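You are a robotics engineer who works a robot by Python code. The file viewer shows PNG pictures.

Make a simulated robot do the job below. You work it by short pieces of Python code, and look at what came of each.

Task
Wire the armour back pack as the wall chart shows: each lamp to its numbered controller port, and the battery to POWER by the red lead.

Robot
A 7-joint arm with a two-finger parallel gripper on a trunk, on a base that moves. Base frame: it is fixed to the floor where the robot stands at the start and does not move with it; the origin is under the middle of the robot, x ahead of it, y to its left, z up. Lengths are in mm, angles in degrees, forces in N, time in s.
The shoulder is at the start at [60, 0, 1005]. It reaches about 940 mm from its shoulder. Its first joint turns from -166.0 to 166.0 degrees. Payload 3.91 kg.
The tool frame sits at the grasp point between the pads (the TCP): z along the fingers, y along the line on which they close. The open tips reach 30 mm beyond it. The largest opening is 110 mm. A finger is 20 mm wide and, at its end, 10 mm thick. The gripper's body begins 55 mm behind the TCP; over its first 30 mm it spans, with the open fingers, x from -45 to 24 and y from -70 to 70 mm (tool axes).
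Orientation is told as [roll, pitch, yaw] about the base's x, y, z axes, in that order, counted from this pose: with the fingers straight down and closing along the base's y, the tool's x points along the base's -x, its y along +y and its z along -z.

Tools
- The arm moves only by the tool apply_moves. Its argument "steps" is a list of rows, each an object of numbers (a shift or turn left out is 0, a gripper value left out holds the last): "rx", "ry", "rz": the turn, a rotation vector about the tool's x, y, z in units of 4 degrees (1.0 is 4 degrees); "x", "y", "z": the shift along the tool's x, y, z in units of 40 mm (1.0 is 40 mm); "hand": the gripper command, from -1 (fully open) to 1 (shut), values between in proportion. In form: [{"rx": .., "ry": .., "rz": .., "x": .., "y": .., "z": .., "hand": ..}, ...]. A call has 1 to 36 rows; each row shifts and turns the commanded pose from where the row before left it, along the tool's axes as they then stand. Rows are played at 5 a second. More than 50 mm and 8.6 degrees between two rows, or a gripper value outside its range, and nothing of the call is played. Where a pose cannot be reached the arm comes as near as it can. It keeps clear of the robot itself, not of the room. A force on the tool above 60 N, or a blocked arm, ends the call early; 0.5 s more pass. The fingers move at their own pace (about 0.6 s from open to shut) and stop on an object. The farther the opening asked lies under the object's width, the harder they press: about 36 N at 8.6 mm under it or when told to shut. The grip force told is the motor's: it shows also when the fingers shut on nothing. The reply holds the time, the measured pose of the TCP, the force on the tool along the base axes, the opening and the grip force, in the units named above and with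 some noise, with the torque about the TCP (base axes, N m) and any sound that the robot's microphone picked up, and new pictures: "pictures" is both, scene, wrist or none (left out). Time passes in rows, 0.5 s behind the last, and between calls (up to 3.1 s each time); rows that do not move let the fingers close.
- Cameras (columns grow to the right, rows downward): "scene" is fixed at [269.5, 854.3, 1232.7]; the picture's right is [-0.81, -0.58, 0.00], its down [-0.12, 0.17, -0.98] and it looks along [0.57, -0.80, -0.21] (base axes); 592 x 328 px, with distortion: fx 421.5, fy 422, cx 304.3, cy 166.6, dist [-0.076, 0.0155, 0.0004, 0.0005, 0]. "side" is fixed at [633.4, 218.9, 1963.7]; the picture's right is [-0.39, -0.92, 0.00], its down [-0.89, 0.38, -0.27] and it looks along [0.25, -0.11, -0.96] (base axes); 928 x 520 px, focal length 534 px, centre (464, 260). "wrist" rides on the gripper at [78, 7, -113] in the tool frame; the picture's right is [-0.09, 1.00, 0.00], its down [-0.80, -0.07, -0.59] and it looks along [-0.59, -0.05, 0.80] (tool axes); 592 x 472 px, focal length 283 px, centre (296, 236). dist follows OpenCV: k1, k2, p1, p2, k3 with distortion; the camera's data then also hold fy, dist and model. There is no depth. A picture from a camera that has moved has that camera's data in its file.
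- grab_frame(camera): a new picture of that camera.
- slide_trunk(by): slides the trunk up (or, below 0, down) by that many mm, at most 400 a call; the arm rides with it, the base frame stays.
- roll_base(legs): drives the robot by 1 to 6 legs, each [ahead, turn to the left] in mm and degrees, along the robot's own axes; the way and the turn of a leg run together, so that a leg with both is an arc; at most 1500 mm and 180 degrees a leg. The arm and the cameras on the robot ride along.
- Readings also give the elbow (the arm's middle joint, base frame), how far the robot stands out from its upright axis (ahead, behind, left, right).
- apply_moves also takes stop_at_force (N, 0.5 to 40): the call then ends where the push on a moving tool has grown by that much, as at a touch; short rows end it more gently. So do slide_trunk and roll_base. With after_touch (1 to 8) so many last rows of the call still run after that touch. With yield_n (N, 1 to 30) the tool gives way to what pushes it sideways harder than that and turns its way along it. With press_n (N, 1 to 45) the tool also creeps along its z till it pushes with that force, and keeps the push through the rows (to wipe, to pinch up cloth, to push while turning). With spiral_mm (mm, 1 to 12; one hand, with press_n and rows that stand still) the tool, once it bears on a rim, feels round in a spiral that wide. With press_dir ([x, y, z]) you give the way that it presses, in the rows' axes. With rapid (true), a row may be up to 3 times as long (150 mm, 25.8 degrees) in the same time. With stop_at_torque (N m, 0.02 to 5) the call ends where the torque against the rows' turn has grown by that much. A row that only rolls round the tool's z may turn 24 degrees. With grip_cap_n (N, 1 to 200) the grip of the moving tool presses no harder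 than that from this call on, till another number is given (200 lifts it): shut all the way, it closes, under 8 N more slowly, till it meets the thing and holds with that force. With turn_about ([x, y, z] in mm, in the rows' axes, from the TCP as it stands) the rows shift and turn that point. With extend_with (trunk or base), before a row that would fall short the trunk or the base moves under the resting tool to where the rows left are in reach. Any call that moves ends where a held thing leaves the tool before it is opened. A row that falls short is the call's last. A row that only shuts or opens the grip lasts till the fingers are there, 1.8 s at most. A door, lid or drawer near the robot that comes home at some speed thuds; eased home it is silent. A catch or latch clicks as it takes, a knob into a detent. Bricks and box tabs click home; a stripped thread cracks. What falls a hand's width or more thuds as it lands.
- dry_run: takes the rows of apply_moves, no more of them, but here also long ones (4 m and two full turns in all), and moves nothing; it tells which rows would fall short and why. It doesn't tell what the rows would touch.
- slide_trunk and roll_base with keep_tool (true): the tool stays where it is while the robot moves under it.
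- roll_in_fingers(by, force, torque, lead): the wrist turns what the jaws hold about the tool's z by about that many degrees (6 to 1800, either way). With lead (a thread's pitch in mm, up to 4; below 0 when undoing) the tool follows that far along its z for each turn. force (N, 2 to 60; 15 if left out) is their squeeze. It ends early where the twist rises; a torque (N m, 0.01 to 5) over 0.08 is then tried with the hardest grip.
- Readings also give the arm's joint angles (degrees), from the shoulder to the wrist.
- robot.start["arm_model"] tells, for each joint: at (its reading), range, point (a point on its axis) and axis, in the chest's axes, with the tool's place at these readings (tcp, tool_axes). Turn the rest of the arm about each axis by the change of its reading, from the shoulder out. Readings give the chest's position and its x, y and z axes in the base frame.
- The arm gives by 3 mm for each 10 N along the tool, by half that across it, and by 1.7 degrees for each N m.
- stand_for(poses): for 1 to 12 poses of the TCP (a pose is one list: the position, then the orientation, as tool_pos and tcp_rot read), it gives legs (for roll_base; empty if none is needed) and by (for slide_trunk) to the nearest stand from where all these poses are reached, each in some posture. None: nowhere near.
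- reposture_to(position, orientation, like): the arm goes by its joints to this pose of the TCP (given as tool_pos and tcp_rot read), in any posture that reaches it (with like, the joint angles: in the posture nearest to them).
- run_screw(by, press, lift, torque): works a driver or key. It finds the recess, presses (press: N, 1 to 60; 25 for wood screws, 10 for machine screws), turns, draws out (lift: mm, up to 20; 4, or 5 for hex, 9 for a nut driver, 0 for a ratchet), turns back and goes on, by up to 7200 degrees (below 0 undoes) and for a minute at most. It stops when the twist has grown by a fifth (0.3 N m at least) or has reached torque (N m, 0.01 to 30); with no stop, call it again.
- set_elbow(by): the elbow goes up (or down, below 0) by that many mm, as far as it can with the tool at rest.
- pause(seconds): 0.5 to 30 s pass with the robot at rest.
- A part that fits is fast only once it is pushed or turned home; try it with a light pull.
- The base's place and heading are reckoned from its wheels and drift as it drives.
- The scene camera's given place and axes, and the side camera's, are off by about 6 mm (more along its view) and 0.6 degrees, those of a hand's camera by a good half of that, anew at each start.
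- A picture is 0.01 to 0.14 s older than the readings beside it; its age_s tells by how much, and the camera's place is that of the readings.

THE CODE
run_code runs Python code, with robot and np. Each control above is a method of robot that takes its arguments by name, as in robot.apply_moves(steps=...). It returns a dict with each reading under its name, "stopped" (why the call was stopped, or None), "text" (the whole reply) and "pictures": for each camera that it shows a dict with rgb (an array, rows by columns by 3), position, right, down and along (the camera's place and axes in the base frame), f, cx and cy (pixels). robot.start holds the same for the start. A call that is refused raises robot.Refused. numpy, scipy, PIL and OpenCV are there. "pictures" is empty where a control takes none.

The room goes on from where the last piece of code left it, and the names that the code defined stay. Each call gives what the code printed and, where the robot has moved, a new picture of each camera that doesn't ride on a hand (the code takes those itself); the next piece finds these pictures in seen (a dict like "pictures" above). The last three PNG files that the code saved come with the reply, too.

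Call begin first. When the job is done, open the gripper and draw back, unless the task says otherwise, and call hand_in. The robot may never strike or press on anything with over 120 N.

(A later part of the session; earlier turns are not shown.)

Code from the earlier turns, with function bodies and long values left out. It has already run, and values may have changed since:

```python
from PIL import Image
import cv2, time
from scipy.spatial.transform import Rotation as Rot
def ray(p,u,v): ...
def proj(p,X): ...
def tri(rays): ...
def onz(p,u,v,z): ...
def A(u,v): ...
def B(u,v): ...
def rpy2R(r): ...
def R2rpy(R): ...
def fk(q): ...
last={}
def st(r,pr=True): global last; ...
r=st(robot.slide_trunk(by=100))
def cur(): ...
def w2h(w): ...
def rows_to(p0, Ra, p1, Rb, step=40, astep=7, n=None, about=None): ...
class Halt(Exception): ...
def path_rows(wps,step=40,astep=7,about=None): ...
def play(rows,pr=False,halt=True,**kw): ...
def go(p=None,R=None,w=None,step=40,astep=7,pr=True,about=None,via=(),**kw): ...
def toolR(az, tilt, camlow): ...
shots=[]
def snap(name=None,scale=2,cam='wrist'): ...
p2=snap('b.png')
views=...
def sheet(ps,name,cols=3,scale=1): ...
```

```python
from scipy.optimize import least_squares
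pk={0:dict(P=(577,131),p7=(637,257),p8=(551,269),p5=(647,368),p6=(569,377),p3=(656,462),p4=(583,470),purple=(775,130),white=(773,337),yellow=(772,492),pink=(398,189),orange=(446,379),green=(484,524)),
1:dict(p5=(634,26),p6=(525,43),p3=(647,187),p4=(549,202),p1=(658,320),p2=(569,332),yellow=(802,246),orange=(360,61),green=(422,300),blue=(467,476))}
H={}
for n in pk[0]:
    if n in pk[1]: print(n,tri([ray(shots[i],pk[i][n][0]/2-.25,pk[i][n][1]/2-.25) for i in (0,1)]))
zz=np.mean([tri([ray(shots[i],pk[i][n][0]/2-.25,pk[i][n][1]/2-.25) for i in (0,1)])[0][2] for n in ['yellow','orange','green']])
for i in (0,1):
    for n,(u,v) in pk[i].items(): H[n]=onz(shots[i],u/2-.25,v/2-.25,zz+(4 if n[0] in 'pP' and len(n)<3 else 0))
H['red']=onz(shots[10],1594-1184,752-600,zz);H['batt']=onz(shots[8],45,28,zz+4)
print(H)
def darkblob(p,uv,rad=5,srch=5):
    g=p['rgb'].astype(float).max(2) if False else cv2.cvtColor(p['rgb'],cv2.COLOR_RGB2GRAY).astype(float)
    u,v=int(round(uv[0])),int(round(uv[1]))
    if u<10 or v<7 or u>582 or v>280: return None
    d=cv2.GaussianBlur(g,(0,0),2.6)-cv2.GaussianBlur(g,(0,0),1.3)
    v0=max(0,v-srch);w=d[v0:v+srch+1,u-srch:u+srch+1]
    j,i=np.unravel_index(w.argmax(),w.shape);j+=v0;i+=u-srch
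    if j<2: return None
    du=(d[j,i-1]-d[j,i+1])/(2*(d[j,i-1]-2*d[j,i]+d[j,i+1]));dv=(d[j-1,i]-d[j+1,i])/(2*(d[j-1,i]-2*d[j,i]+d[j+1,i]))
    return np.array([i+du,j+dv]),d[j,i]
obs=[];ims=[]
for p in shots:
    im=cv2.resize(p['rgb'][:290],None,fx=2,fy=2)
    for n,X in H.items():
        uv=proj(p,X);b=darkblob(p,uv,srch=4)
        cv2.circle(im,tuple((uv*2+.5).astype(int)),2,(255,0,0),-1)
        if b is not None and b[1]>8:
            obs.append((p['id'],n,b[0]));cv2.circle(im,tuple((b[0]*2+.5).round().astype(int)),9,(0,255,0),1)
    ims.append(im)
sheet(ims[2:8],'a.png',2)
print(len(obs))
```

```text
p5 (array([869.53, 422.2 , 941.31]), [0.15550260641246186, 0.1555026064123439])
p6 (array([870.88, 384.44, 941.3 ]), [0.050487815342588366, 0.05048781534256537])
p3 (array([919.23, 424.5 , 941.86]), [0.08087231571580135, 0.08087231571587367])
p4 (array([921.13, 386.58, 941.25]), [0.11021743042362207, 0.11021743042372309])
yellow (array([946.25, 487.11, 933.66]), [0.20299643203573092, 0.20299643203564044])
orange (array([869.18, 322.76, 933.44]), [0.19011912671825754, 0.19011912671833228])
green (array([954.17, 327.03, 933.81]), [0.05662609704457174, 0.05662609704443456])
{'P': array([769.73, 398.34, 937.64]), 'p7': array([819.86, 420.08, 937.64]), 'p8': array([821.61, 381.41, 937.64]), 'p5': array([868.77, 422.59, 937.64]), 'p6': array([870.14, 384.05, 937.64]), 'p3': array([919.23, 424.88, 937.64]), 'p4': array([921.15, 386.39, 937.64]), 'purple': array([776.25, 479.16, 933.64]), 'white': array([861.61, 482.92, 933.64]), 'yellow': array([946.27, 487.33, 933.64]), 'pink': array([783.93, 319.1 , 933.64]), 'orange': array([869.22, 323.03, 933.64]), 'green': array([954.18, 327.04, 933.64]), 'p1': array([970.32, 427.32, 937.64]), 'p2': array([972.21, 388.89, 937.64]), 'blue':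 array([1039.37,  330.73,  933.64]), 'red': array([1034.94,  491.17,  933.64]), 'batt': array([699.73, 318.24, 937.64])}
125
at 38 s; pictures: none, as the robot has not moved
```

```python
def camR(p): return np.stack([p['right'],p['down'],p['along']],1)
# nominal camera in the tool frame
cps=np.array([p['tR'].T@(p['position']-p['tp']) for p in shots]);print(cps)
cRs=Rot.from_matrix([p['tR'].T@camR(p) for p in shots]);cR0=cRs.mean().as_matrix();cp0=cps.mean(0);print(cR0,np.degrees((cRs*cRs.mean().inv()).magnitude()))
names=list(H)
def camof(p,c,dp=None):
    tp,tR=p['tp'],p['tR']
    if dp is not None: tp=tp+dp[:3];tR=Rot.from_rotvec(np.radians(dp[3:])).as_matrix()@tR
    Rc=tR@cR0@Rot.from_rotvec(np.radians(c[3:6])).as_matrix()
    return dict(position=tp+tR@(cp0+c[:3]),right=Rc[:,0],down=Rc[:,1],along=Rc[:,2],f=282.9*(1+c[6]/100),cx=295.5,cy=235.5)
def resid(x,ob,full=True):
    c=x[:7];X=x[7:7+54].reshape(18,3);D=x[61:].reshape(-1,6)
    cams=[camof(p,c,D[i]) for i,p in enumerate(shots[:len(D)])]
    r=np.array([proj(cams[i],X[names.index(n)])-uv for i,n,uv in ob])
    if not full: return r
    return np.r_[r.ravel()/0.2,c[:3]/4,c[3:6]/0.5,c[6]/0.5,(D[:,:3]/0.3).ravel(),(D[:,3:]/0.08).ravel()]
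x0=np.r_[np.zeros(7),np.array([H[n] for n in names]).ravel(),np.zeros(6*len(shots))]
sol=least_squares(resid,x0,args=(obs,),loss='soft_l1')
e=np.linalg.norm(resid(sol.x,obs,False),axis=1);ob2=[o for o,k in zip(obs,e) if k<0.7];print(len(ob2))
sol=least_squares(resid,sol.x,args=(ob2,));e=np.linalg.norm(resid(sol.x,ob2,False),axis=1);print(e.mean(),sol.x[:7]);print(sol.x[61:].reshape(-1,6))
CAL=sol.x[:7].copy()
for n,X in zip(names,sol.x[7:61].reshape(18,3)): H[n]=X;print(n,X,sum(o[1]==n for o in ob2))
```

```text
[[  79.04    8.   -113.72]
 [  77.82    9.   -114.02]
 [  78.2     8.   -113.81]
 [  77.37    7.92 -112.82]
 [  77.7     8.7  -113.68]
 [  77.46    8.8  -113.56]
 [  77.07    5.85 -114.64]
 [  77.55    7.34 -113.55]
 [  79.67    7.87 -116.04]
 [  79.24    6.8  -115.47]
 [  77.17    7.51 -113.15]]
[[-0.09 -0.8  -0.59]
 [ 1.   -0.07 -0.05]
 [-0.   -0.59  0.8 ]] [0.03 0.09 0.21 0.07 0.11 0.14 0.18 0.13 0.07 0.12 0.12]
99
0.16296766041788663 [ 3.05  0.4  -0.87  0.07  0.    0.03 -0.18]
[[-0.1  -0.15 -0.56 -0.02  0.04  0.06]
 [ 0.24  0.75 -0.3   0.15 -0.06  0.  ]
 [-0.15 -0.46 -0.05 -0.09  0.04  0.06]
 [ 0.1   0.08  0.15  0.   -0.03 -0.02]
 [-0.19  0.79 -0.19  0.12  0.09 -0.03]
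 [ 0.26 -0.39  0.1  -0.05 -0.07  0.01]
 [ 0.44 -0.33  0.1  -0.08 -0.12 -0.09]
 [-0.47 -0.05 -0.03  0.06  0.06 -0.11]
 [-0.14  0.05  1.12  0.03  0.08  0.04]
 [-0.11  0.03  0.1  -0.02 -0.07 -0.01]
 [ 0.11 -0.31 -0.43  0.    0.01  0.05]]
P [767.45 399.35 944.26] 2
p7 [816.85 420.34 944.46] 3
p8 [819.11 382.67 943.65] 5
p5 [866.37 422.81 945.12] 7
p6 [868.49 384.9  944.79] 7
p3 [916.6  425.05 944.11] 7
p4 [918.36 387.26 944.24] 7
purple [773.92 479.03 936.97] 5
white [-17448.02 -25432.52  41717.2 ] 1
yellow [943.66 487.3  936.23] 6
pink [781.8  319.53 935.8 ] 4
orange [866.21 323.92 936.83] 7
green [951.01 327.8  936.42] 9
p1 [966.32 427.39 944.52] 9
p2 [968.22 389.45 944.13] 8
blue [1035.64  331.81  936.65] 6
red [1028.26  490.99  936.43] 4
batt [699.41 321.72 940.46] 2
at 38 s; pictures: none, as the robot has not moved
```

```python
for i in range(5):
    r=st(robot.apply_moves(steps=[{}],pictures='wrist'),False);p=r['pictures']['wrist'];tp,tR=cur()
    Cc=np.array(r['chest axes']).T;f_=fk(r['joint angles'])
    print(tp,r['tcp_rot'],p['position'],tR.T@(p['position']-tp),p['along'].round(4).tolist(),Cc@f_[0]+r['chest position'],r['chest position'],r['joint angles'])
def camof2(p,c,dp=None):
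    Rc=camR(p);U,_,Vt=np.linalg.svd(Rc);Rc=U@Vt;tR=Rc@cR0.T;tp=p['position']-tR@cp0
    q=dict(tp=tp,tR=tR);return camof_(q,c,dp)
camof_=camof
H['white']=np.array([858.8,483,936.6])
obs=[]
for p in shots:
    cam=camof_(p,CAL)
    for n,X in H.items():
        uv=proj(cam,X);b=darkblob(p,uv,srch=2)
        if b is not None and b[1]>6 and np.linalg.norm(b[0]-uv)<3: obs.append((p['id'],n,b[0]))
x0=np.r_[CAL,np.array([H[n] for n in names]).ravel(),np.zeros(6*len(shots))]
sols=[]
for camof in (camof_,camof2):
    sol=least_squares(resid,x0,args=(obs,),loss='soft_l1')
    e=np.linalg.norm(resid(sol.x,obs,False),axis=1);ob2=[o for o,k in zip(obs,e) if k<0.7]
    sol=least_squares(resid,sol.x,args=(ob2,));e=np.linalg.norm(resid(sol.x,ob2,False),axis=1);print(len(obs),len(ob2),sol.cost,e.mean(),sol.x[:7],sol.x[61:].reshape(-1,6).std(0));sols.append(sol)
for i,n in enumerate(names): print(n,sols[0].x[7+3*i:10+3*i],sols[1].x[7+3*i:10+3*i],sum(o[1]==n for o in ob2))
```

```text
[ 989.3  401.  1030.2] [-0.3, -20.0, 0.0] [ 878.1  409.2 1110.1] [  77.17    7.61 -113.16] [0.8312, -0.0547, -0.5533] [ 988.93  400.71 1029.87] [314.2, 173.4, 1104.9] [-14.8, 40.1, 10.5, 81.8, -22.0, 42.0, 37.2]
[ 989.3  401.  1030.2] [-0.3, -20.0, 0.0] [ 878.1  409.2 1110.1] [  77.17    7.61 -113.16] [0.8311, -0.0548, -0.5533] [ 988.93  400.71 1029.87] [314.2, 173.4, 1104.9] [-14.8, 40.1, 10.5, 81.8, -22.0, 42.0, 37.2]
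[ 989.3  401.  1030.2] [-0.3, -20.0, 0.0] [ 878.1  409.2 1110.1] [  77.17    7.61 -113.16] [0.8312, -0.0547, -0.5533] [ 988.93  400.71 1029.87] [314.2, 173.4, 1104.9] [-14.8, 40.1, 10.5, 81.8, -22.0, 42.0, 37.2]
[ 989.3  401.  1030.3] [-0.3, -20.0, 0.0] [ 878.1  409.2 1110.1] [  77.2     7.61 -113.06] [0.8312, -0.0548, -0.5533] [ 988.93  400.71 1029.87] [314.2, 173.4, 1104.9] [-14.8, 40.1, 10.5, 81.8, -22.0, 42.0, 37.2]
[ 989.3  401.  1030.3] [-0.3, -20.0, 0.0] [ 878.1  409.2 1110.1] [  77.2     7.61 -113.06] [0.8312, -0.0547, -0.5533] [ 988.93  400.71 1029.87] [314.2, 173.4, 1104.9] [-14.8, 40.1, 10.5, 81.8, -22.0, 42.0, 37.2]
121 117 84.78497836426634 0.14749075099087555 [ 2.6   0.11 -0.33  0.09  0.01  0.06 -0.43] [0.27 0.41 0.45 0.07 0.07 0.05]
121 117 73.93836565487146 0.14885036742594387 [ 1.73  1.61 -2.52  0.1  -0.1   0.   -0.39] [0.3  0.31 0.42 0.04 0.05 0.05]
P [767.38 399.19 944.67] [768.2  400.49 946.84] 2
p7 [816.9  420.24 944.27] [817.65 421.45 946.34] 5
p8 [819.06 382.54 943.53] [819.6  383.74 946.  ] 6
p5 [866.43 422.52 944.84] [867.2  423.72 946.78] 8
p6 [868.48 384.71 944.36] [869.2  385.89 946.44] 8
p3 [916.53 424.86 944.16] [917.35 426.08 946.05] 9
p4 [918.32 387.1  944.16] [919.12 388.25 946.13] 9
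purple [774.13 479.12 936.61] [774.95 480.32 938.55] 5
white [858.73 482.91 936.93] [859.5  483.99 939.05] 4
yellow [943.46 487.14 936.4 ] [944.24 488.22 938.37] 8
pink [781.73 319.43 935.63] [782.24 320.75 938.54] 4
orange [866.19 323.72 936.6 ] [866.91 324.83 938.78] 8
green [950.98 327.7  936.35] [951.9  328.71 938.21] 9
p1 [966.23 427.16 944.49] [967.12 428.37 946.34] 9
p2 [967.99 389.26 944.35] [968.87 390.4  946.25] 10
blue [1035.61  331.57  936.49] [1036.73  332.55  938.15] 7
red [1028.12  490.65  936.72] [1028.99  491.79  938.46] 4
batt [699.3  321.58 940.12] [699.65 322.81 943.19] 2
at 39 s; pictures: scene, side
```

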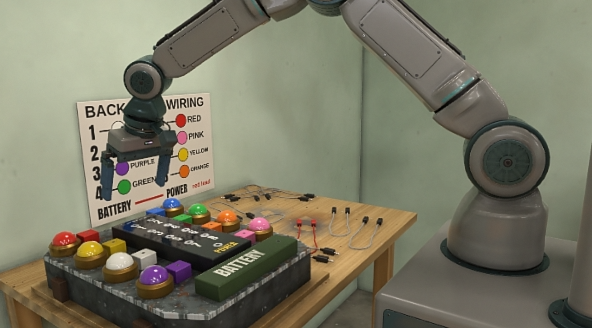

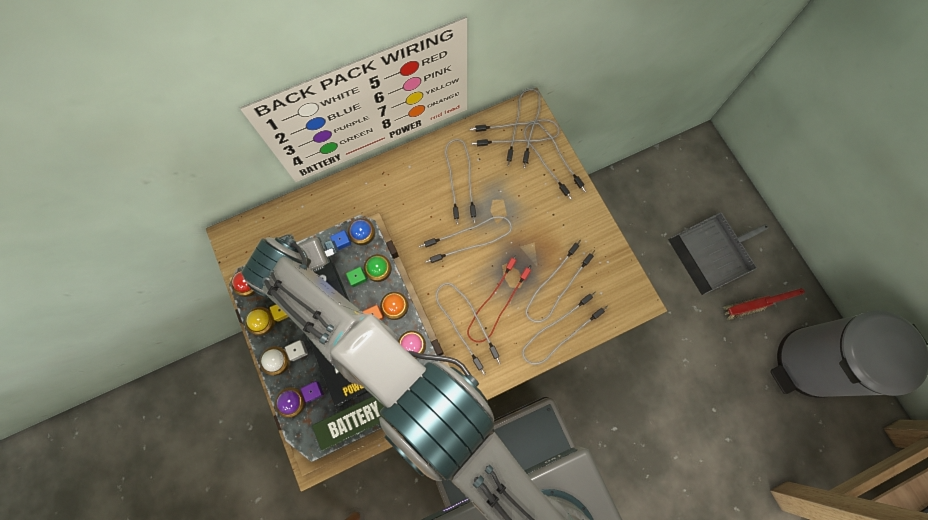

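```python
camof=camof2
CAL=sols[1].x[:7].copy()
for i,n in enumerate(names): H[n]=sols[1].x[7+3*i:10+3*i].copy()
for p,R in [([940,400,1060],toolR(0,20,True)),([900,380,1050],toolR(60,42,True)),([900,330,1040],toolR(60,35,True)),([760,340,1050],toolR(60,25,True)),([800,350,1100],toolR(0,0,True)),([760,340,1020],toolR(180,20,False))]:
    go(p,R);snap()
n0=len(shots)
go([800,200,1080],toolR(0,0,True));go([780,100,980],toolR(0,0,True));snap()
go([760,150,915],toolR(0,0,True));snap('b.png')
sheet([p['rgb'][:300] for p in shots[11:]],'a.png')
```

```text
t 40.2 pos [941.5, 398.1, 1058.8] rot [0.5, -20.0, -0.2] F [0.6, -0.6, -0.5] w 110.0 g 0.0 q [-14.3, 31.8, 12.4, 91.7, -22.5, 40.7, 40.1]  
t 43.0 pos [900.9, 379.1, 1052.2] rot [0.0, -41.7, 60.3] F [0.2, 0.0, -0.7] w 110.0 g 0.1 q [37.0, 42.3, 63.5, 111.0, -21.2, 17.3, -31.8]  
t 44.2 pos [898.3, 331.2, 1040.8] rot [0.2, -35.2, 60.1] F [0.7, -0.1, -0.3] w 110.0 g 0.1 q [40.4, 41.7, 62.6, 110.3, -21.9, 24.3, -34.0]  
t 45.8 pos [760.6, 340.2, 1048.1] rot [0.1, -25.0, 59.6] F [0.0, -0.1, 0.7] w 110.0 g 0.1 q [49.2, 23.3, 73.2, 130.3, -16.7, 23.3, -25.6]  
t 48.5 pos [798.5, 350.0, 1100.4] rot [-0.1, -0.3, 0.1] F [-0.2, 0.2, 0.2] w 110.0 g 0.0 q [13.9, 20.7, 43.8, 105.9, -16.8, 59.6, 37.5]  
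t 49.9 pos [759.4, 342.2, 1019.7] rot [0.4, 20.2, -0.1] F [0.7, 0.3, 0.2] w 110.0 g 0.1 q [13.5, 33.7, 42.8, 106.6, -13.4, 66.5, 36.4]  
t 51.8 pos [801.1, 197.0, 1082.2] rot [-0.4, 0.0, -0.1] F [-0.1, -0.8, -0.5] w 110.0 g 0.0 q [34.1, 17.0, 42.7, 113.5, -14.6, 54.7, 17.0]  
  off by 3.9 mm 0.4 deg
t 53.7 pos [779.3, 99.1, 978.1] rot [0.2, -0.1, -0.2] F [0.1, -0.4, -0.1] w 110.0 g 0.0 q [41.7, 25.5, 35.7, 122.5, -23.4, 38.6, 11.1]  
t 55.1 pos [759.4, 152.9, 916.9] rot [-0.1, 0.2, 0.2] F [-0.2, -0.9, 0.0] w 110.0 g 0.1 q [28.5, 30.5, 28.1, 128.5, -31.1, 27.8, 25.3]  
  off by 3.5 mm 0.3 deg
at 55 s; pictures: scene, side, b.png, a.png
```

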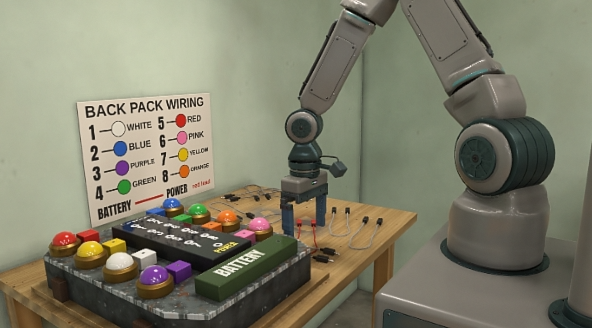

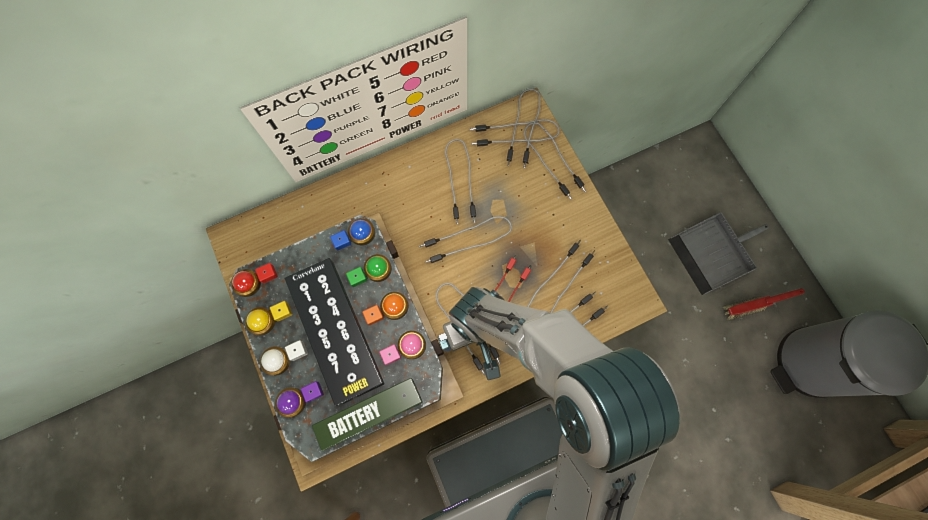

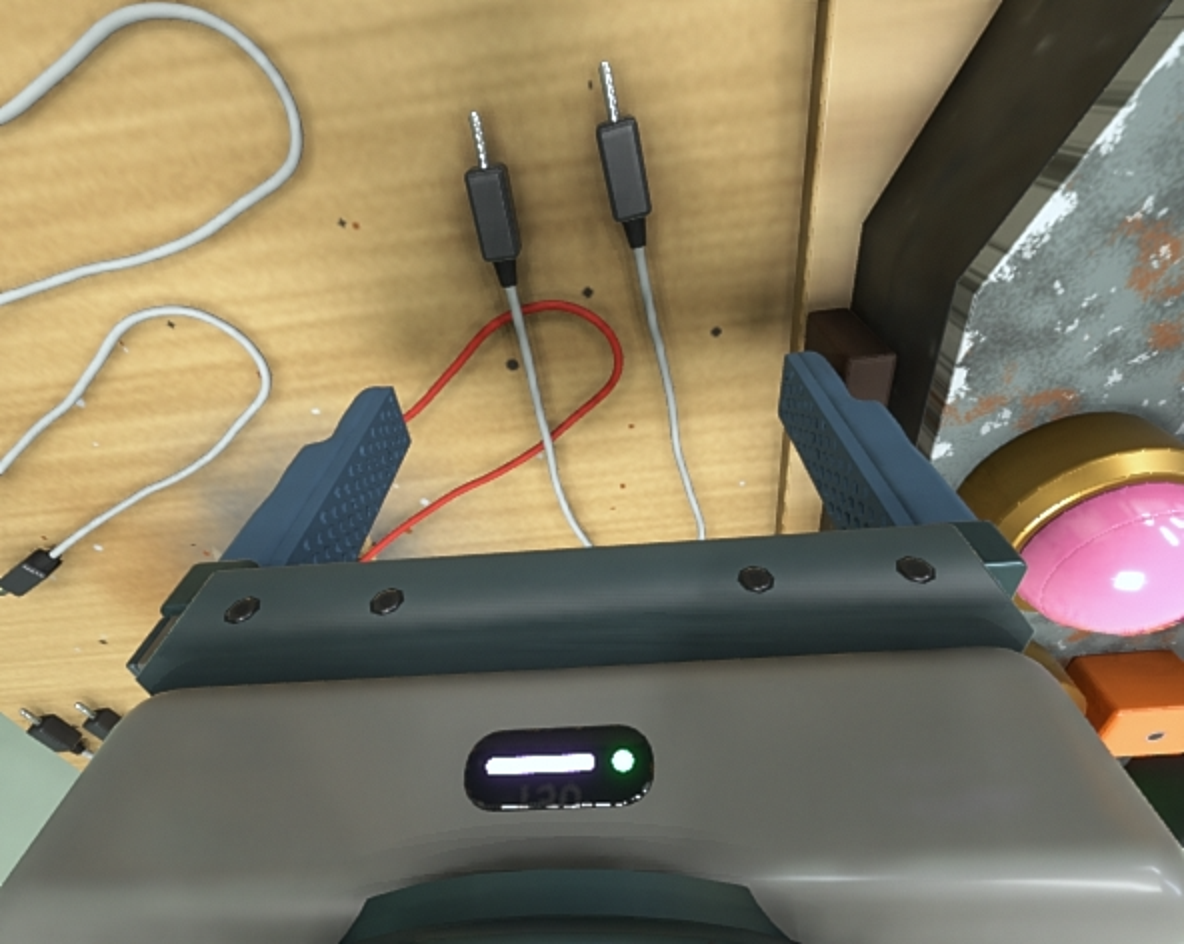

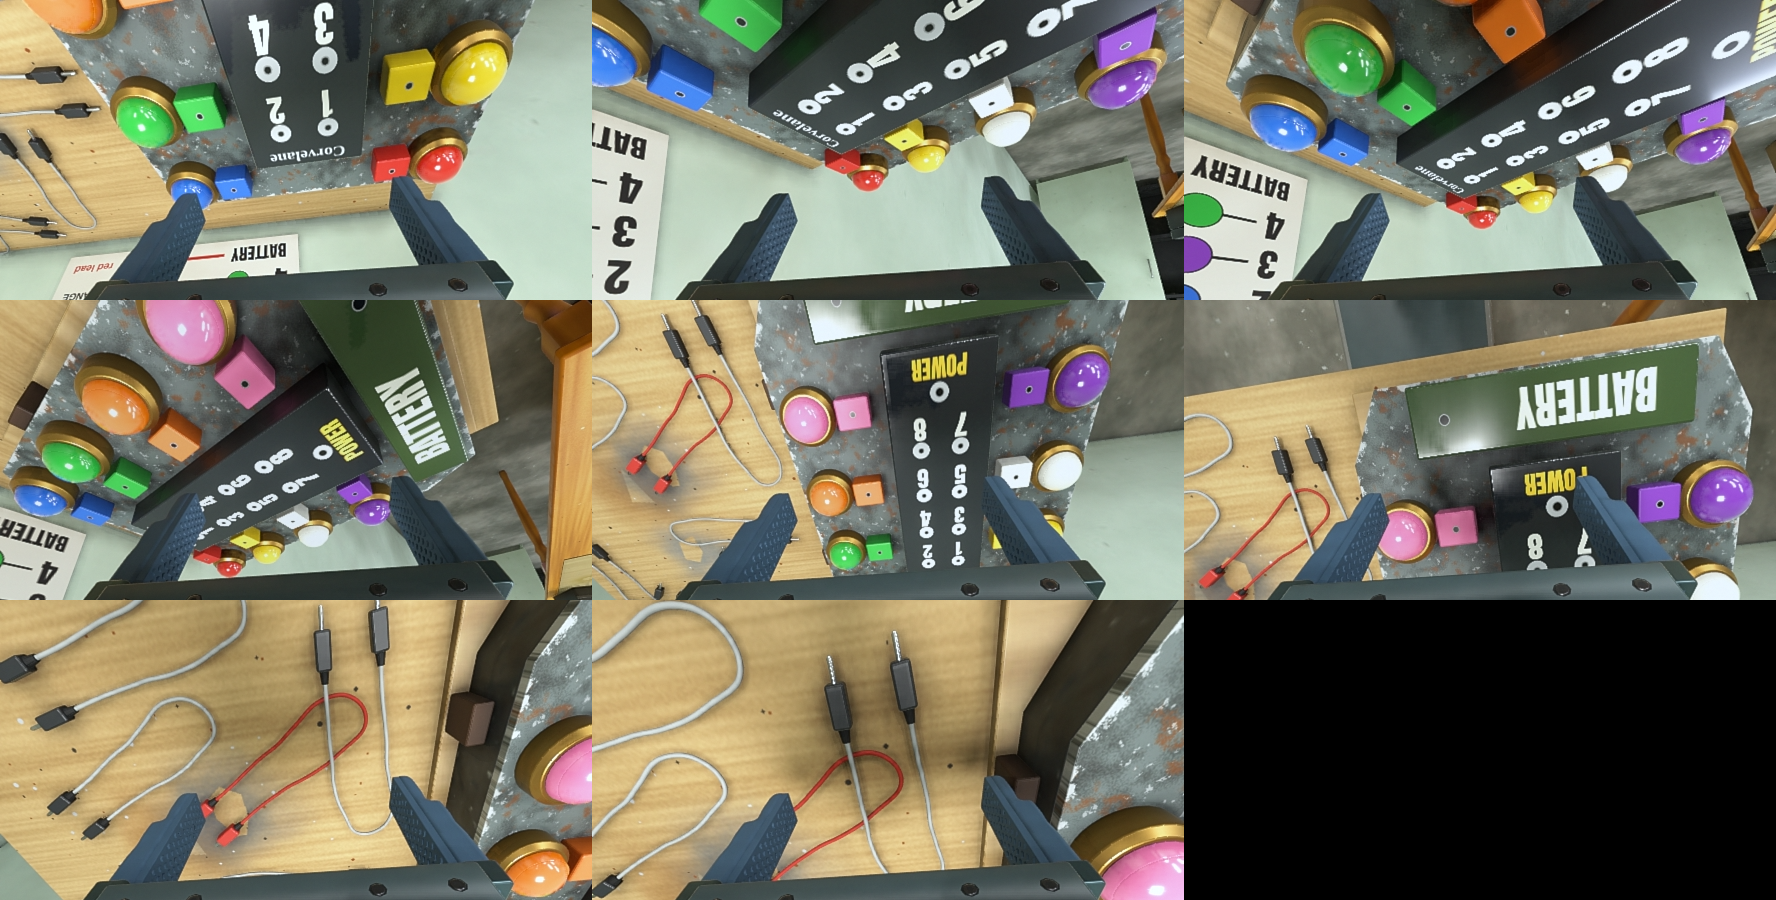

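```python
obs=[]
for p in shots[:17]:
    cam=camof(p,CAL)
    for n,X in H.items():
        uv=proj(cam,X)
        if (X-cam['position'])@cam['along']<20: continue
        b=darkblob(p,uv,srch=3)
        if b is not None and b[1]>5 and np.linalg.norm(b[0]-uv)<4: obs.append((p['id'],n,b[0]))
x0=np.r_[CAL,np.array([H[n] for n in names]).ravel(),np.zeros(6*17)]
for camof in (camof_,camof2):
    sol=least_squares(resid,x0,args=(obs,),loss='soft_l1')
    e=np.linalg.norm(resid(sol.x,obs,False),axis=1);ob2=[o for o,k in zip(obs,e) if k<0.7]
    sol=least_squares(resid,sol.x,args=(ob2,));e=np.linalg.norm(resid(sol.x,ob2,False),axis=1);print(len(obs),len(ob2),sol.cost,e.mean(),sol.x[:7],sol.x[61:].reshape(-1,6).std(0))
CAL=sol.x[:7].copy()
for i,n in enumerate(names): H[n]=sol.x[7+3*i:10+3*i].copy();print(n,H[n],sum(o[1]==n for o in ob2))
def cam(p): return camof2(p,CAL) if 'tp' in p else p
def truepose(p):
    Rc=camR(p);U,_,Vt=np.linalg.svd(Rc);tR=U@Vt@cR0.T;return p['position']-tR@cp0,tR
def ortho(p,c,z,half=50,ppm=8,grid=10,hy=None):
    # top view, x up, y to the left
    hy=hy or half
    xs=c[0]+half-(np.arange(int(2*half*ppm))+.5)/ppm;ys=c[1]+hy-(np.arange(int(2*hy*ppm))+.5)/ppm
    X,Y=np.meshgrid(xs,ys,indexing='ij');uv=proj(cam(p),np.stack([X.ravel(),Y.ravel(),np.full(X.size,z)],1)).reshape(*X.shape,2).astype(np.float32)
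    im=cv2.remap(p['rgb'],uv[...,0],uv[...,1],cv2.INTER_CUBIC)
    if grid:
        o=im.copy()
        for x in np.arange(np.ceil((c[0]-half)/grid)*grid,c[0]+half,grid):
            j=int((c[0]+half-x)*ppm);cv2.line(o,(0,j),(im.shape[1],j),(0,255,255),1)
        for y in np.arange(np.ceil((c[1]-hy)/grid)*grid,c[1]+hy,grid):
            i=int((c[1]+hy-y)*ppm);cv2.line(o,(i,0),(i,im.shape[0]),(0,255,255),1)
        im=cv2.addWeighted(im,.7,o,.3,0)
        for x in np.arange(np.ceil((c[0]-half)/grid)*grid,c[0]+half,grid):
            cv2.putText(im,'%d'%x,(2,int((c[0]+half-x)*ppm)+4),0,.42,(0,0,255),1)
        for y in np.arange(np.ceil((c[1]-hy)/grid)*grid,c[1]+hy,grid):
            cv2.putText(im,'%d'%y,(int((c[1]+hy-y)*ppm)-13,12),0,.42,(0,0,255),1)
    return im
pa=shots[-1]
go([720,120,930],toolR(60,0,True));go([715,140,900],toolR(80,20,True));pb=snap('b.png')
sheet([ortho(q,(715,145),850,40,10) for q in (pa,pb)],'a.png',2)
```

```text
194 174 134.78264966583015 0.15018857029730737 [ 2.27  0.18 -2.14  0.1  -0.02  0.03 -0.52] [0.44 0.34 0.43 0.07 0.06 0.05]
194 175 117.00378463390922 0.14816069142460142 [ 1.89  1.27 -3.36  0.05 -0.03  0.   -0.4 ] [0.33 0.27 0.35 0.05 0.05 0.06]
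P [768.63 400.57 946.54] 2
p7 [817.61 421.47 946.9 ] 9
p8 [819.41 383.63 946.78] 10
p5 [867.18 423.72 947.24] 11
p6 [869.16 385.84 947.1 ] 11
p3 [917.22 426.09 947.02] 14
p4 [919.04 388.25 947.08] 13
purple [774.75 480.34 939.13] 9
white [859.44 484.24 939.24] 8
yellow [944.22 488.33 939.08] 12
pink [782.28 320.7  939.41] 7
orange [866.81 324.76 939.45] 11
green [951.79 328.82 939.2 ] 13
p1 [967.08 428.44 947.07] 13
p2 [968.76 390.48 947.2 ] 14
blue [1036.36  332.8   939.45] 11
red [1028.89  492.22  939.18] 4
batt [699.2  321.98 942.89] 3
t 57.6 pos [720.5, 121.2, 928.3] rot [-0.1, 0.0, 60.2] F [-0.5, -0.4, 0.5] w 110.0 g 0.1 q [49.5, 30.0, 45.3, 135.1, -44.5, 30.5, -27.1]  
t 59.1 pos [713.8, 137.6, 901.7] rot [0.2, -20.3, 79.7] F [-0.7, -0.2, 0.4] w 110.0 g 0.0 q [68.0, 46.0, 57.5, 136.1, -44.8, 25.0, -55.6]  
  off by 3.2 mm 0.4 deg
at 60 s; pictures: scene, side, b.png, a.png
```

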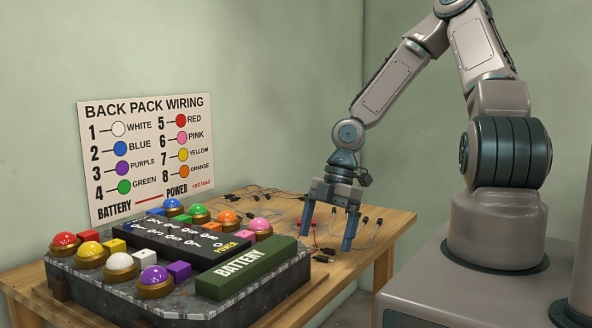

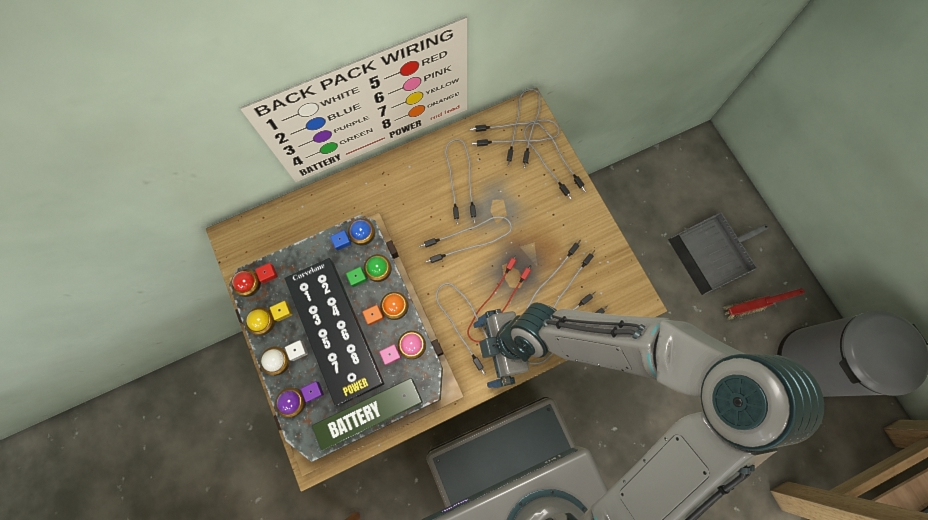

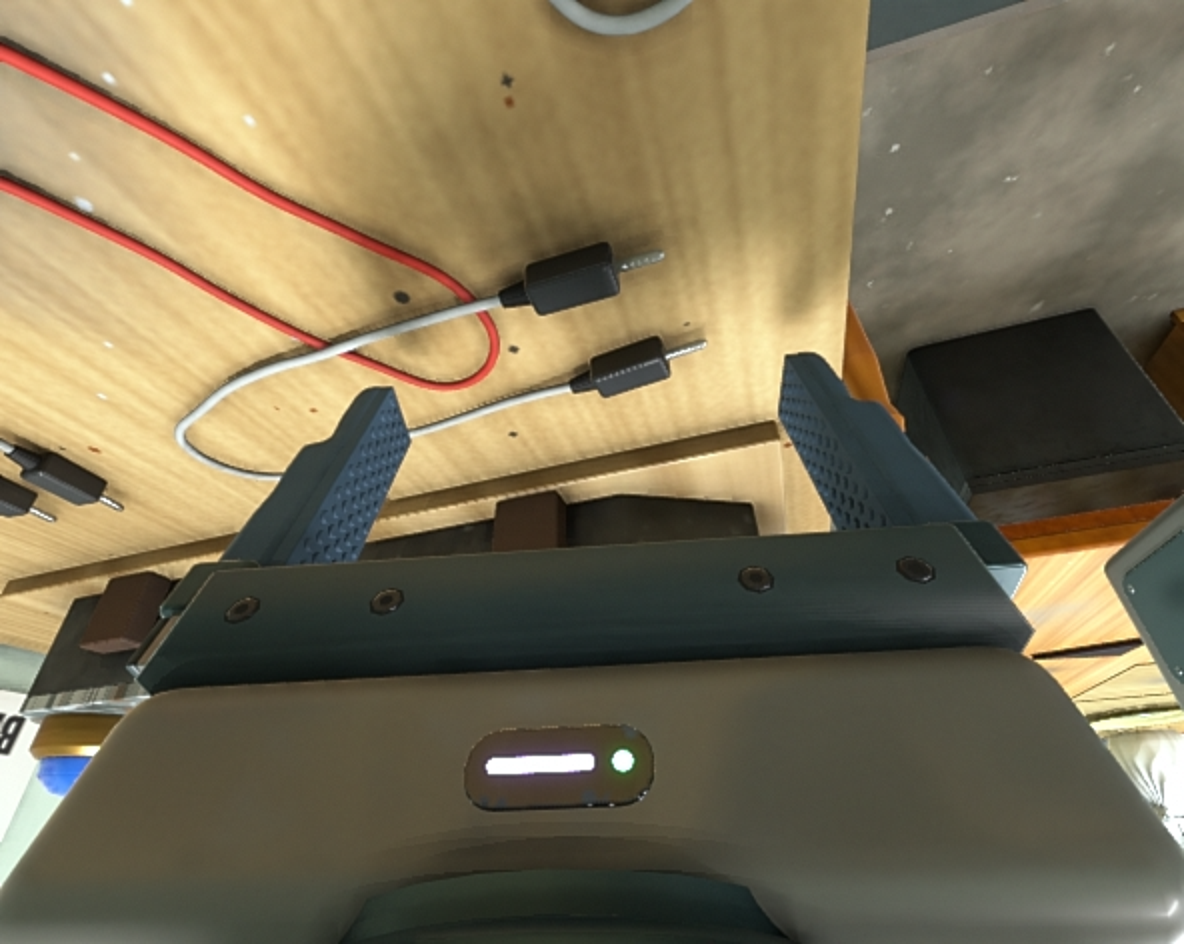

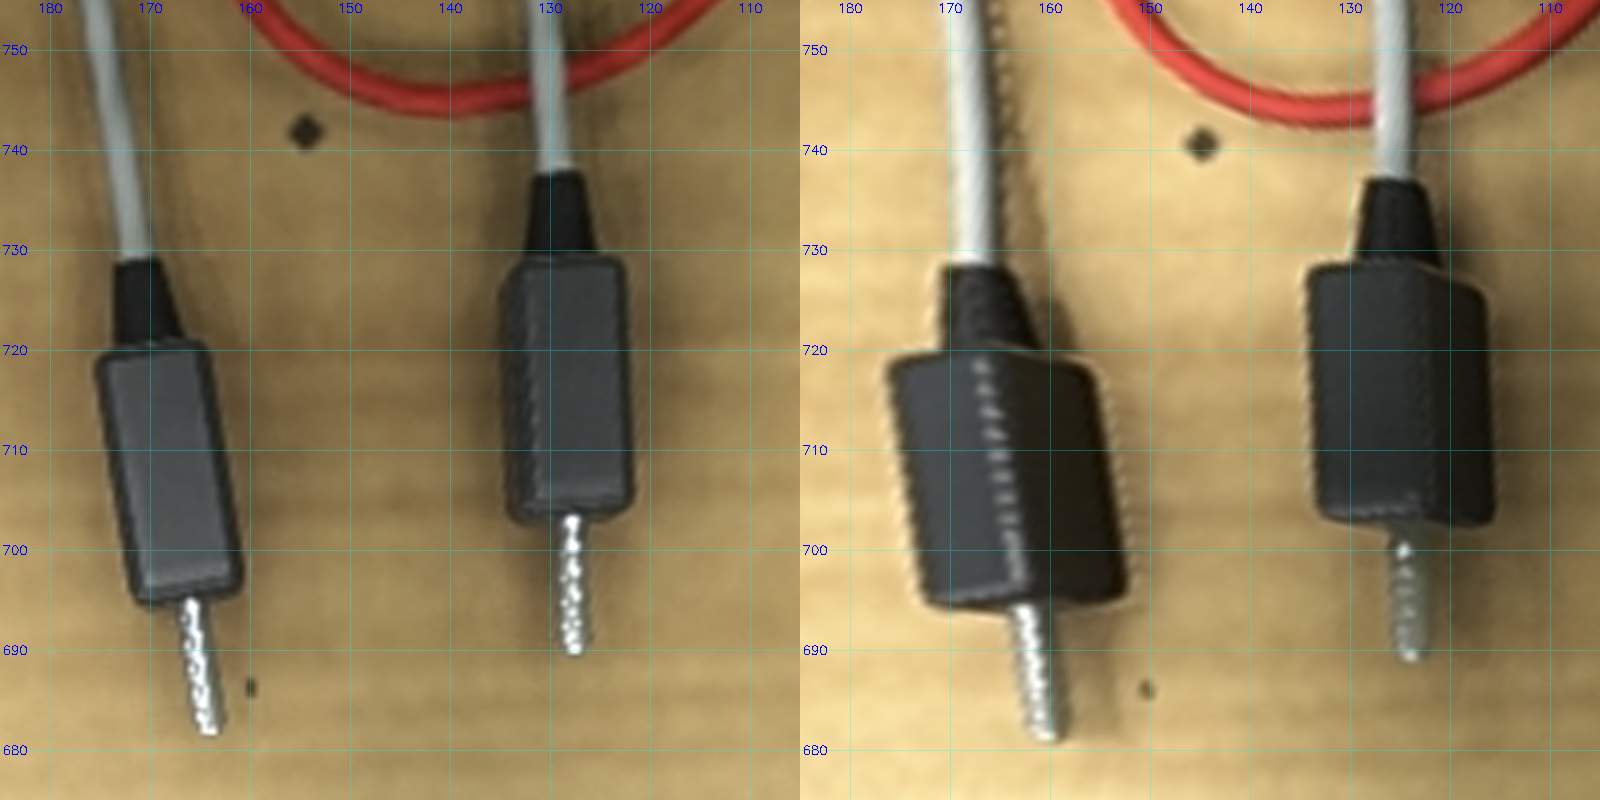

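```python
def oray(p,x,y,z):
    c=cam(p);d=np.array([x,y,z])-c['position'];return c['position'],d/np.linalg.norm(d)
for n,a,b in [('speck',(741.8,154.4),(740.6,144.9)),('speck2',(686.2,160),(686,150.4)),('tip1',(689.5,127.4),(688.8,124)),('boot1',(737.8,129.6),(737.2,125.7)),('tip2',(681.4,164),(680.7,160)),('boot2',(729.2,171.3),(728.7,167.7)),('top r',(729.3,123),(729,123))]:
    print(n,tri([oray(pa,*a,850),oray(pb,*b,850)]))
# fingertips in tool frame
c=cam(pb);tp,tR=truepose(pb)
for X in [(10,55,30),(-10,55,30),(10,-55,30),(-10,-55,30),(10,65,30),(10,-65,30)]:
    print(X,proj(c,tp+tR@np.array(X))*2+.5, proj(camof_(pb,CAL*0),pb['tp']+pb['tR']@np.array(X))*2+.5)
print(cp0,[ (truepose(p)[0]-p['tp']).round(1).tolist() for p in shots])
Image.fromarray(pb['rgb'][160:290,150:450]).resize((1800,780),Image.BICUBIC).save('a.png')
sheet([ortho(shots[i],(860,400),920,200,3,20,170) for i in (4,3)],'b.png',2)
```

```text
speck (array([744.92, 154.05, 839.91]), [0.2403483799975171, 0.2403483799975114])
speck2 (array([686.2 , 159.93, 839.92]), [0.3062309877593342, 0.3062309877594904])
tip1 (array([689.26, 126.72, 846.38]), [0.4184368902149285, 0.4184368902147374])
boot1 (array([738.95, 128.9 , 845.81]), [0.15629642155792087, 0.15629642155795248])
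tip2 (array([680.96, 164.04, 846.05]), [0.4587666617853678, 0.45876666178514114])
boot2 (array([729.96, 171.5 , 846.49]), [0.1610414278354292, 0.16104142783536593])
top r (array([729.15, 123.02, 850.01]), [0.14439140785786975, 0.1443914078580781])
(10, 55, 30) [777.4  347.05] [786.62 344.3 ]
(-10, 55, 30) [770.35 409.08] [778.74 408.17]
(10, -55, 30) [392.76 378.75] [390.66 376.93]
(-10, -55, 30) [411.92 436.58] [410.42 436.39]
(10, 65, 30) [813.78 344.05] [824.1  341.21]
(10, -65, 30) [359.15 381.52] [356.08 379.78]
[  78.03    7.8  -114.04] [[-1.0, 0.1, -0.1], [0.2, 1.4, -0.1], [-0.2, -0.3, -0.2], [1.0, 0.2, -1.0], [0.3, 1.0, -0.4], [0.6, 0.9, -0.4], [2.4, -0.5, 0.8], [0.6, 0.3, -0.5], [-0.8, 1.7, 1.8], [-1.4, 0.7, 1.4], [1.1, -0.0, -0.6], [0.7, 0.0, -0.4], [0.6, 1.7, 0.2], [1.9, 1.0, -0.7], [2.0, 0.5, -0.3], [0.3, 0.7, 0.3], [0.2, 0.2, 0.8], [1.0, 1.3, 0.8], [0.6, -0.5, -1.9], [2.5, 0.7, -1.8]]
at 60 s; pictures: a.png
```

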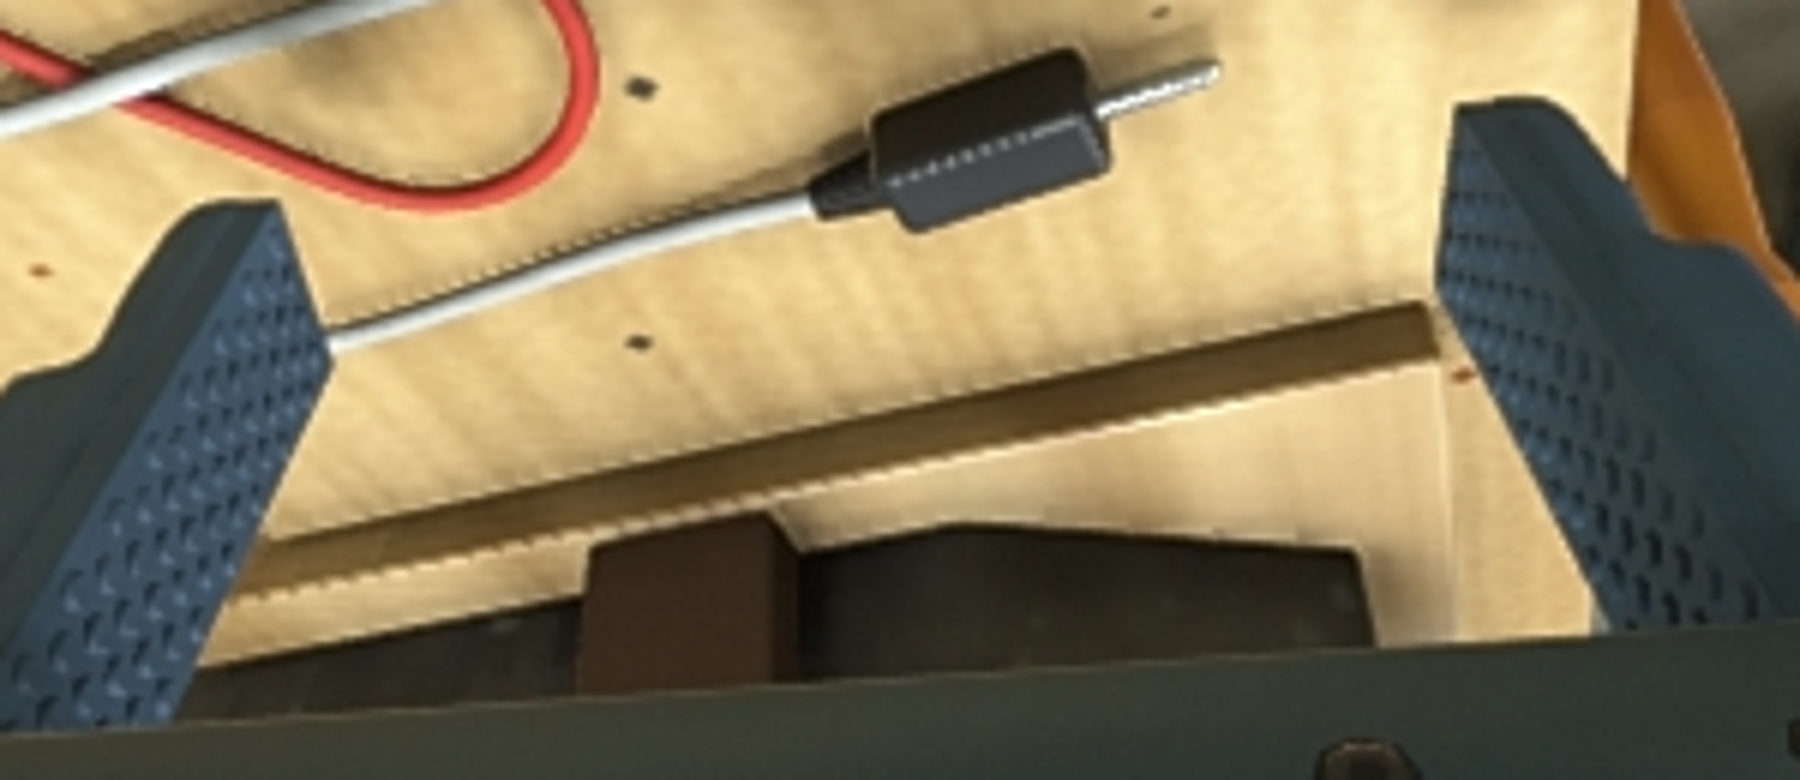

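View /workdir/runs/start0/b.png

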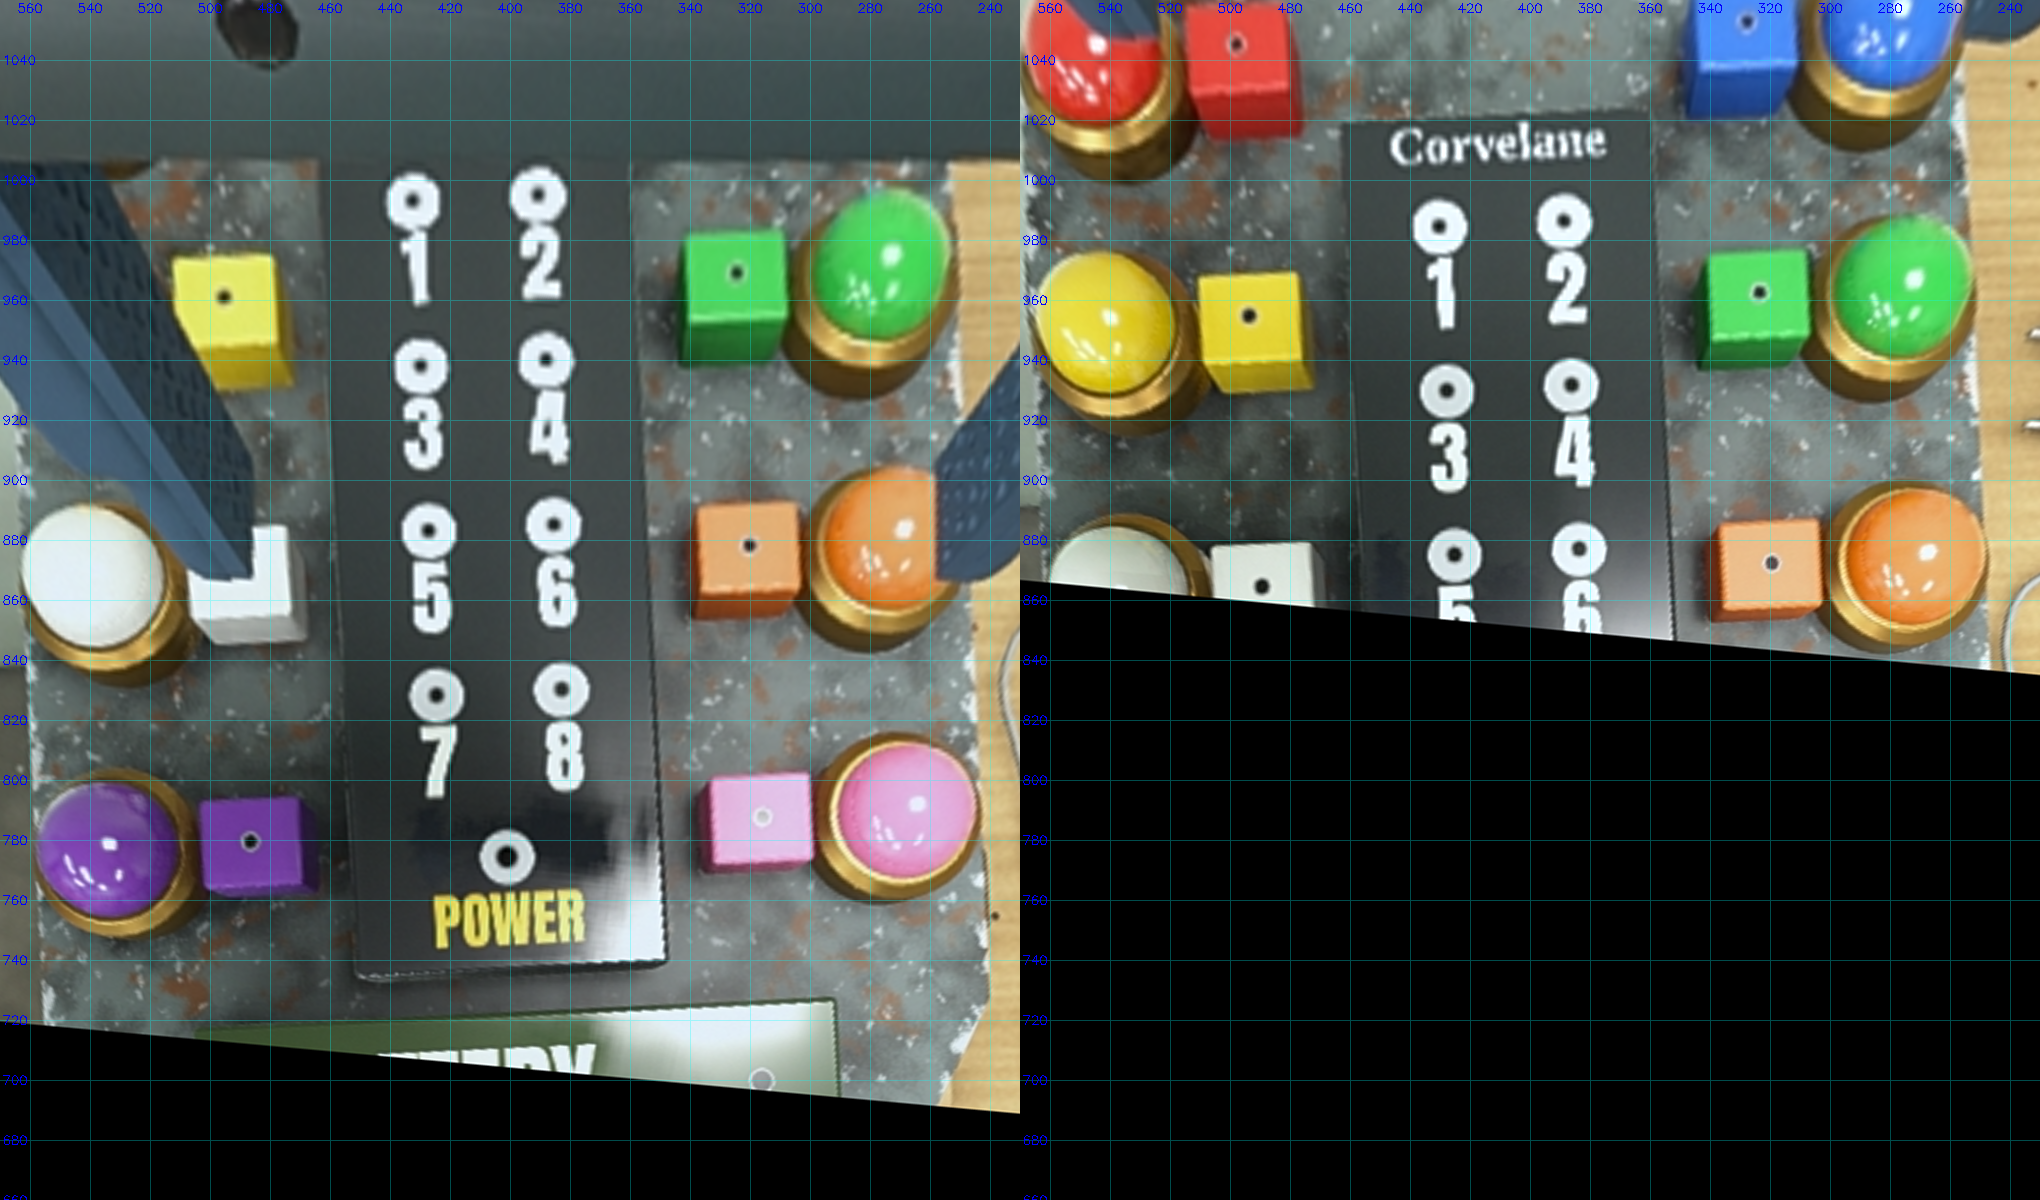

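```python
cT=camof_(dict(tp=np.zeros(3),tR=np.eye(3)),CAL)   # camera in my tool frame
pts=np.array([(10,55,30),(-10,55,30),(10,-55,30),(-10,-55,30)],float);uv=np.array([(392.2,176.7),(388.8,208.3),(195.7,192.8),(205,219.2)])
so=least_squares(lambda d:(proj(cT,pts+d)-uv).ravel(),np.zeros(3));print(so.x,so.fun)
FO=so.x.copy()
def fix(p,R,tol=0.5,n=4,pr=True):
    for i in range(n+1):
        q=snap();shots.pop();tp,tR=truepose(q)
        e=np.linalg.norm(tp-p);ea=np.degrees(Rot.from_matrix(tR.T@R).magnitude())
        if (e<tol and ea<0.4) or i==n: break
        if e>15 or ea>6: raise Halt('fix too far %s %s'%(e,ea))
        play(rows_to(tp,tR,np.array(p,float),R)+[{}])
    if pr: print(' fix',i,'err',(tp-p).round(2),round(ea,2),'q',last['joint angles'])
    return q
def save(q,name,scale=2): Image.fromarray(q['rgb']).resize((592*scale,472*scale),Image.BICUBIC).save(name)
def dry(wps):
    rows,_,_=path_rows(wps,step=150,astep=25);r=robot.dry_run(steps=rows);print(r['text']);return r
TH=50
def grasp_pose(tip,az,zs,th=TH,s0=15.5,h0=1.0):
    # tip: xy of the pin's tip; az: where the pin points; zs: the surface
    a=np.array([np.cos(np.radians(az)),np.sin(np.radians(az)),0]);R=toolR(az,th,False)
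    c=np.array([tip[0],tip[1],zs+h0])-a*(14.5+s0)
    return c-R@(np.array([-10,0,30.])+FO),R
tip=(689.3,126.9);az=np.degrees(np.arctan2(126.9-129.0,689.3-739))
pg,Rg=grasp_pose(tip,az,840);print(az,pg)
dry([([720,120,980],None),([740,120,980],toolR(0,0,True)),(pg+[0,0,60],Rg),(pg,Rg)])
```

```text
[ 0.14  0.95 -4.15] [ 0.06 -0.65 -0.41 -0.78 -0.07 -0.66  0.44  2.24]
-177.58049078334366 [732.77 127.78 865.17]
every row is in reach
at 60 s; pictures: scene, side
```

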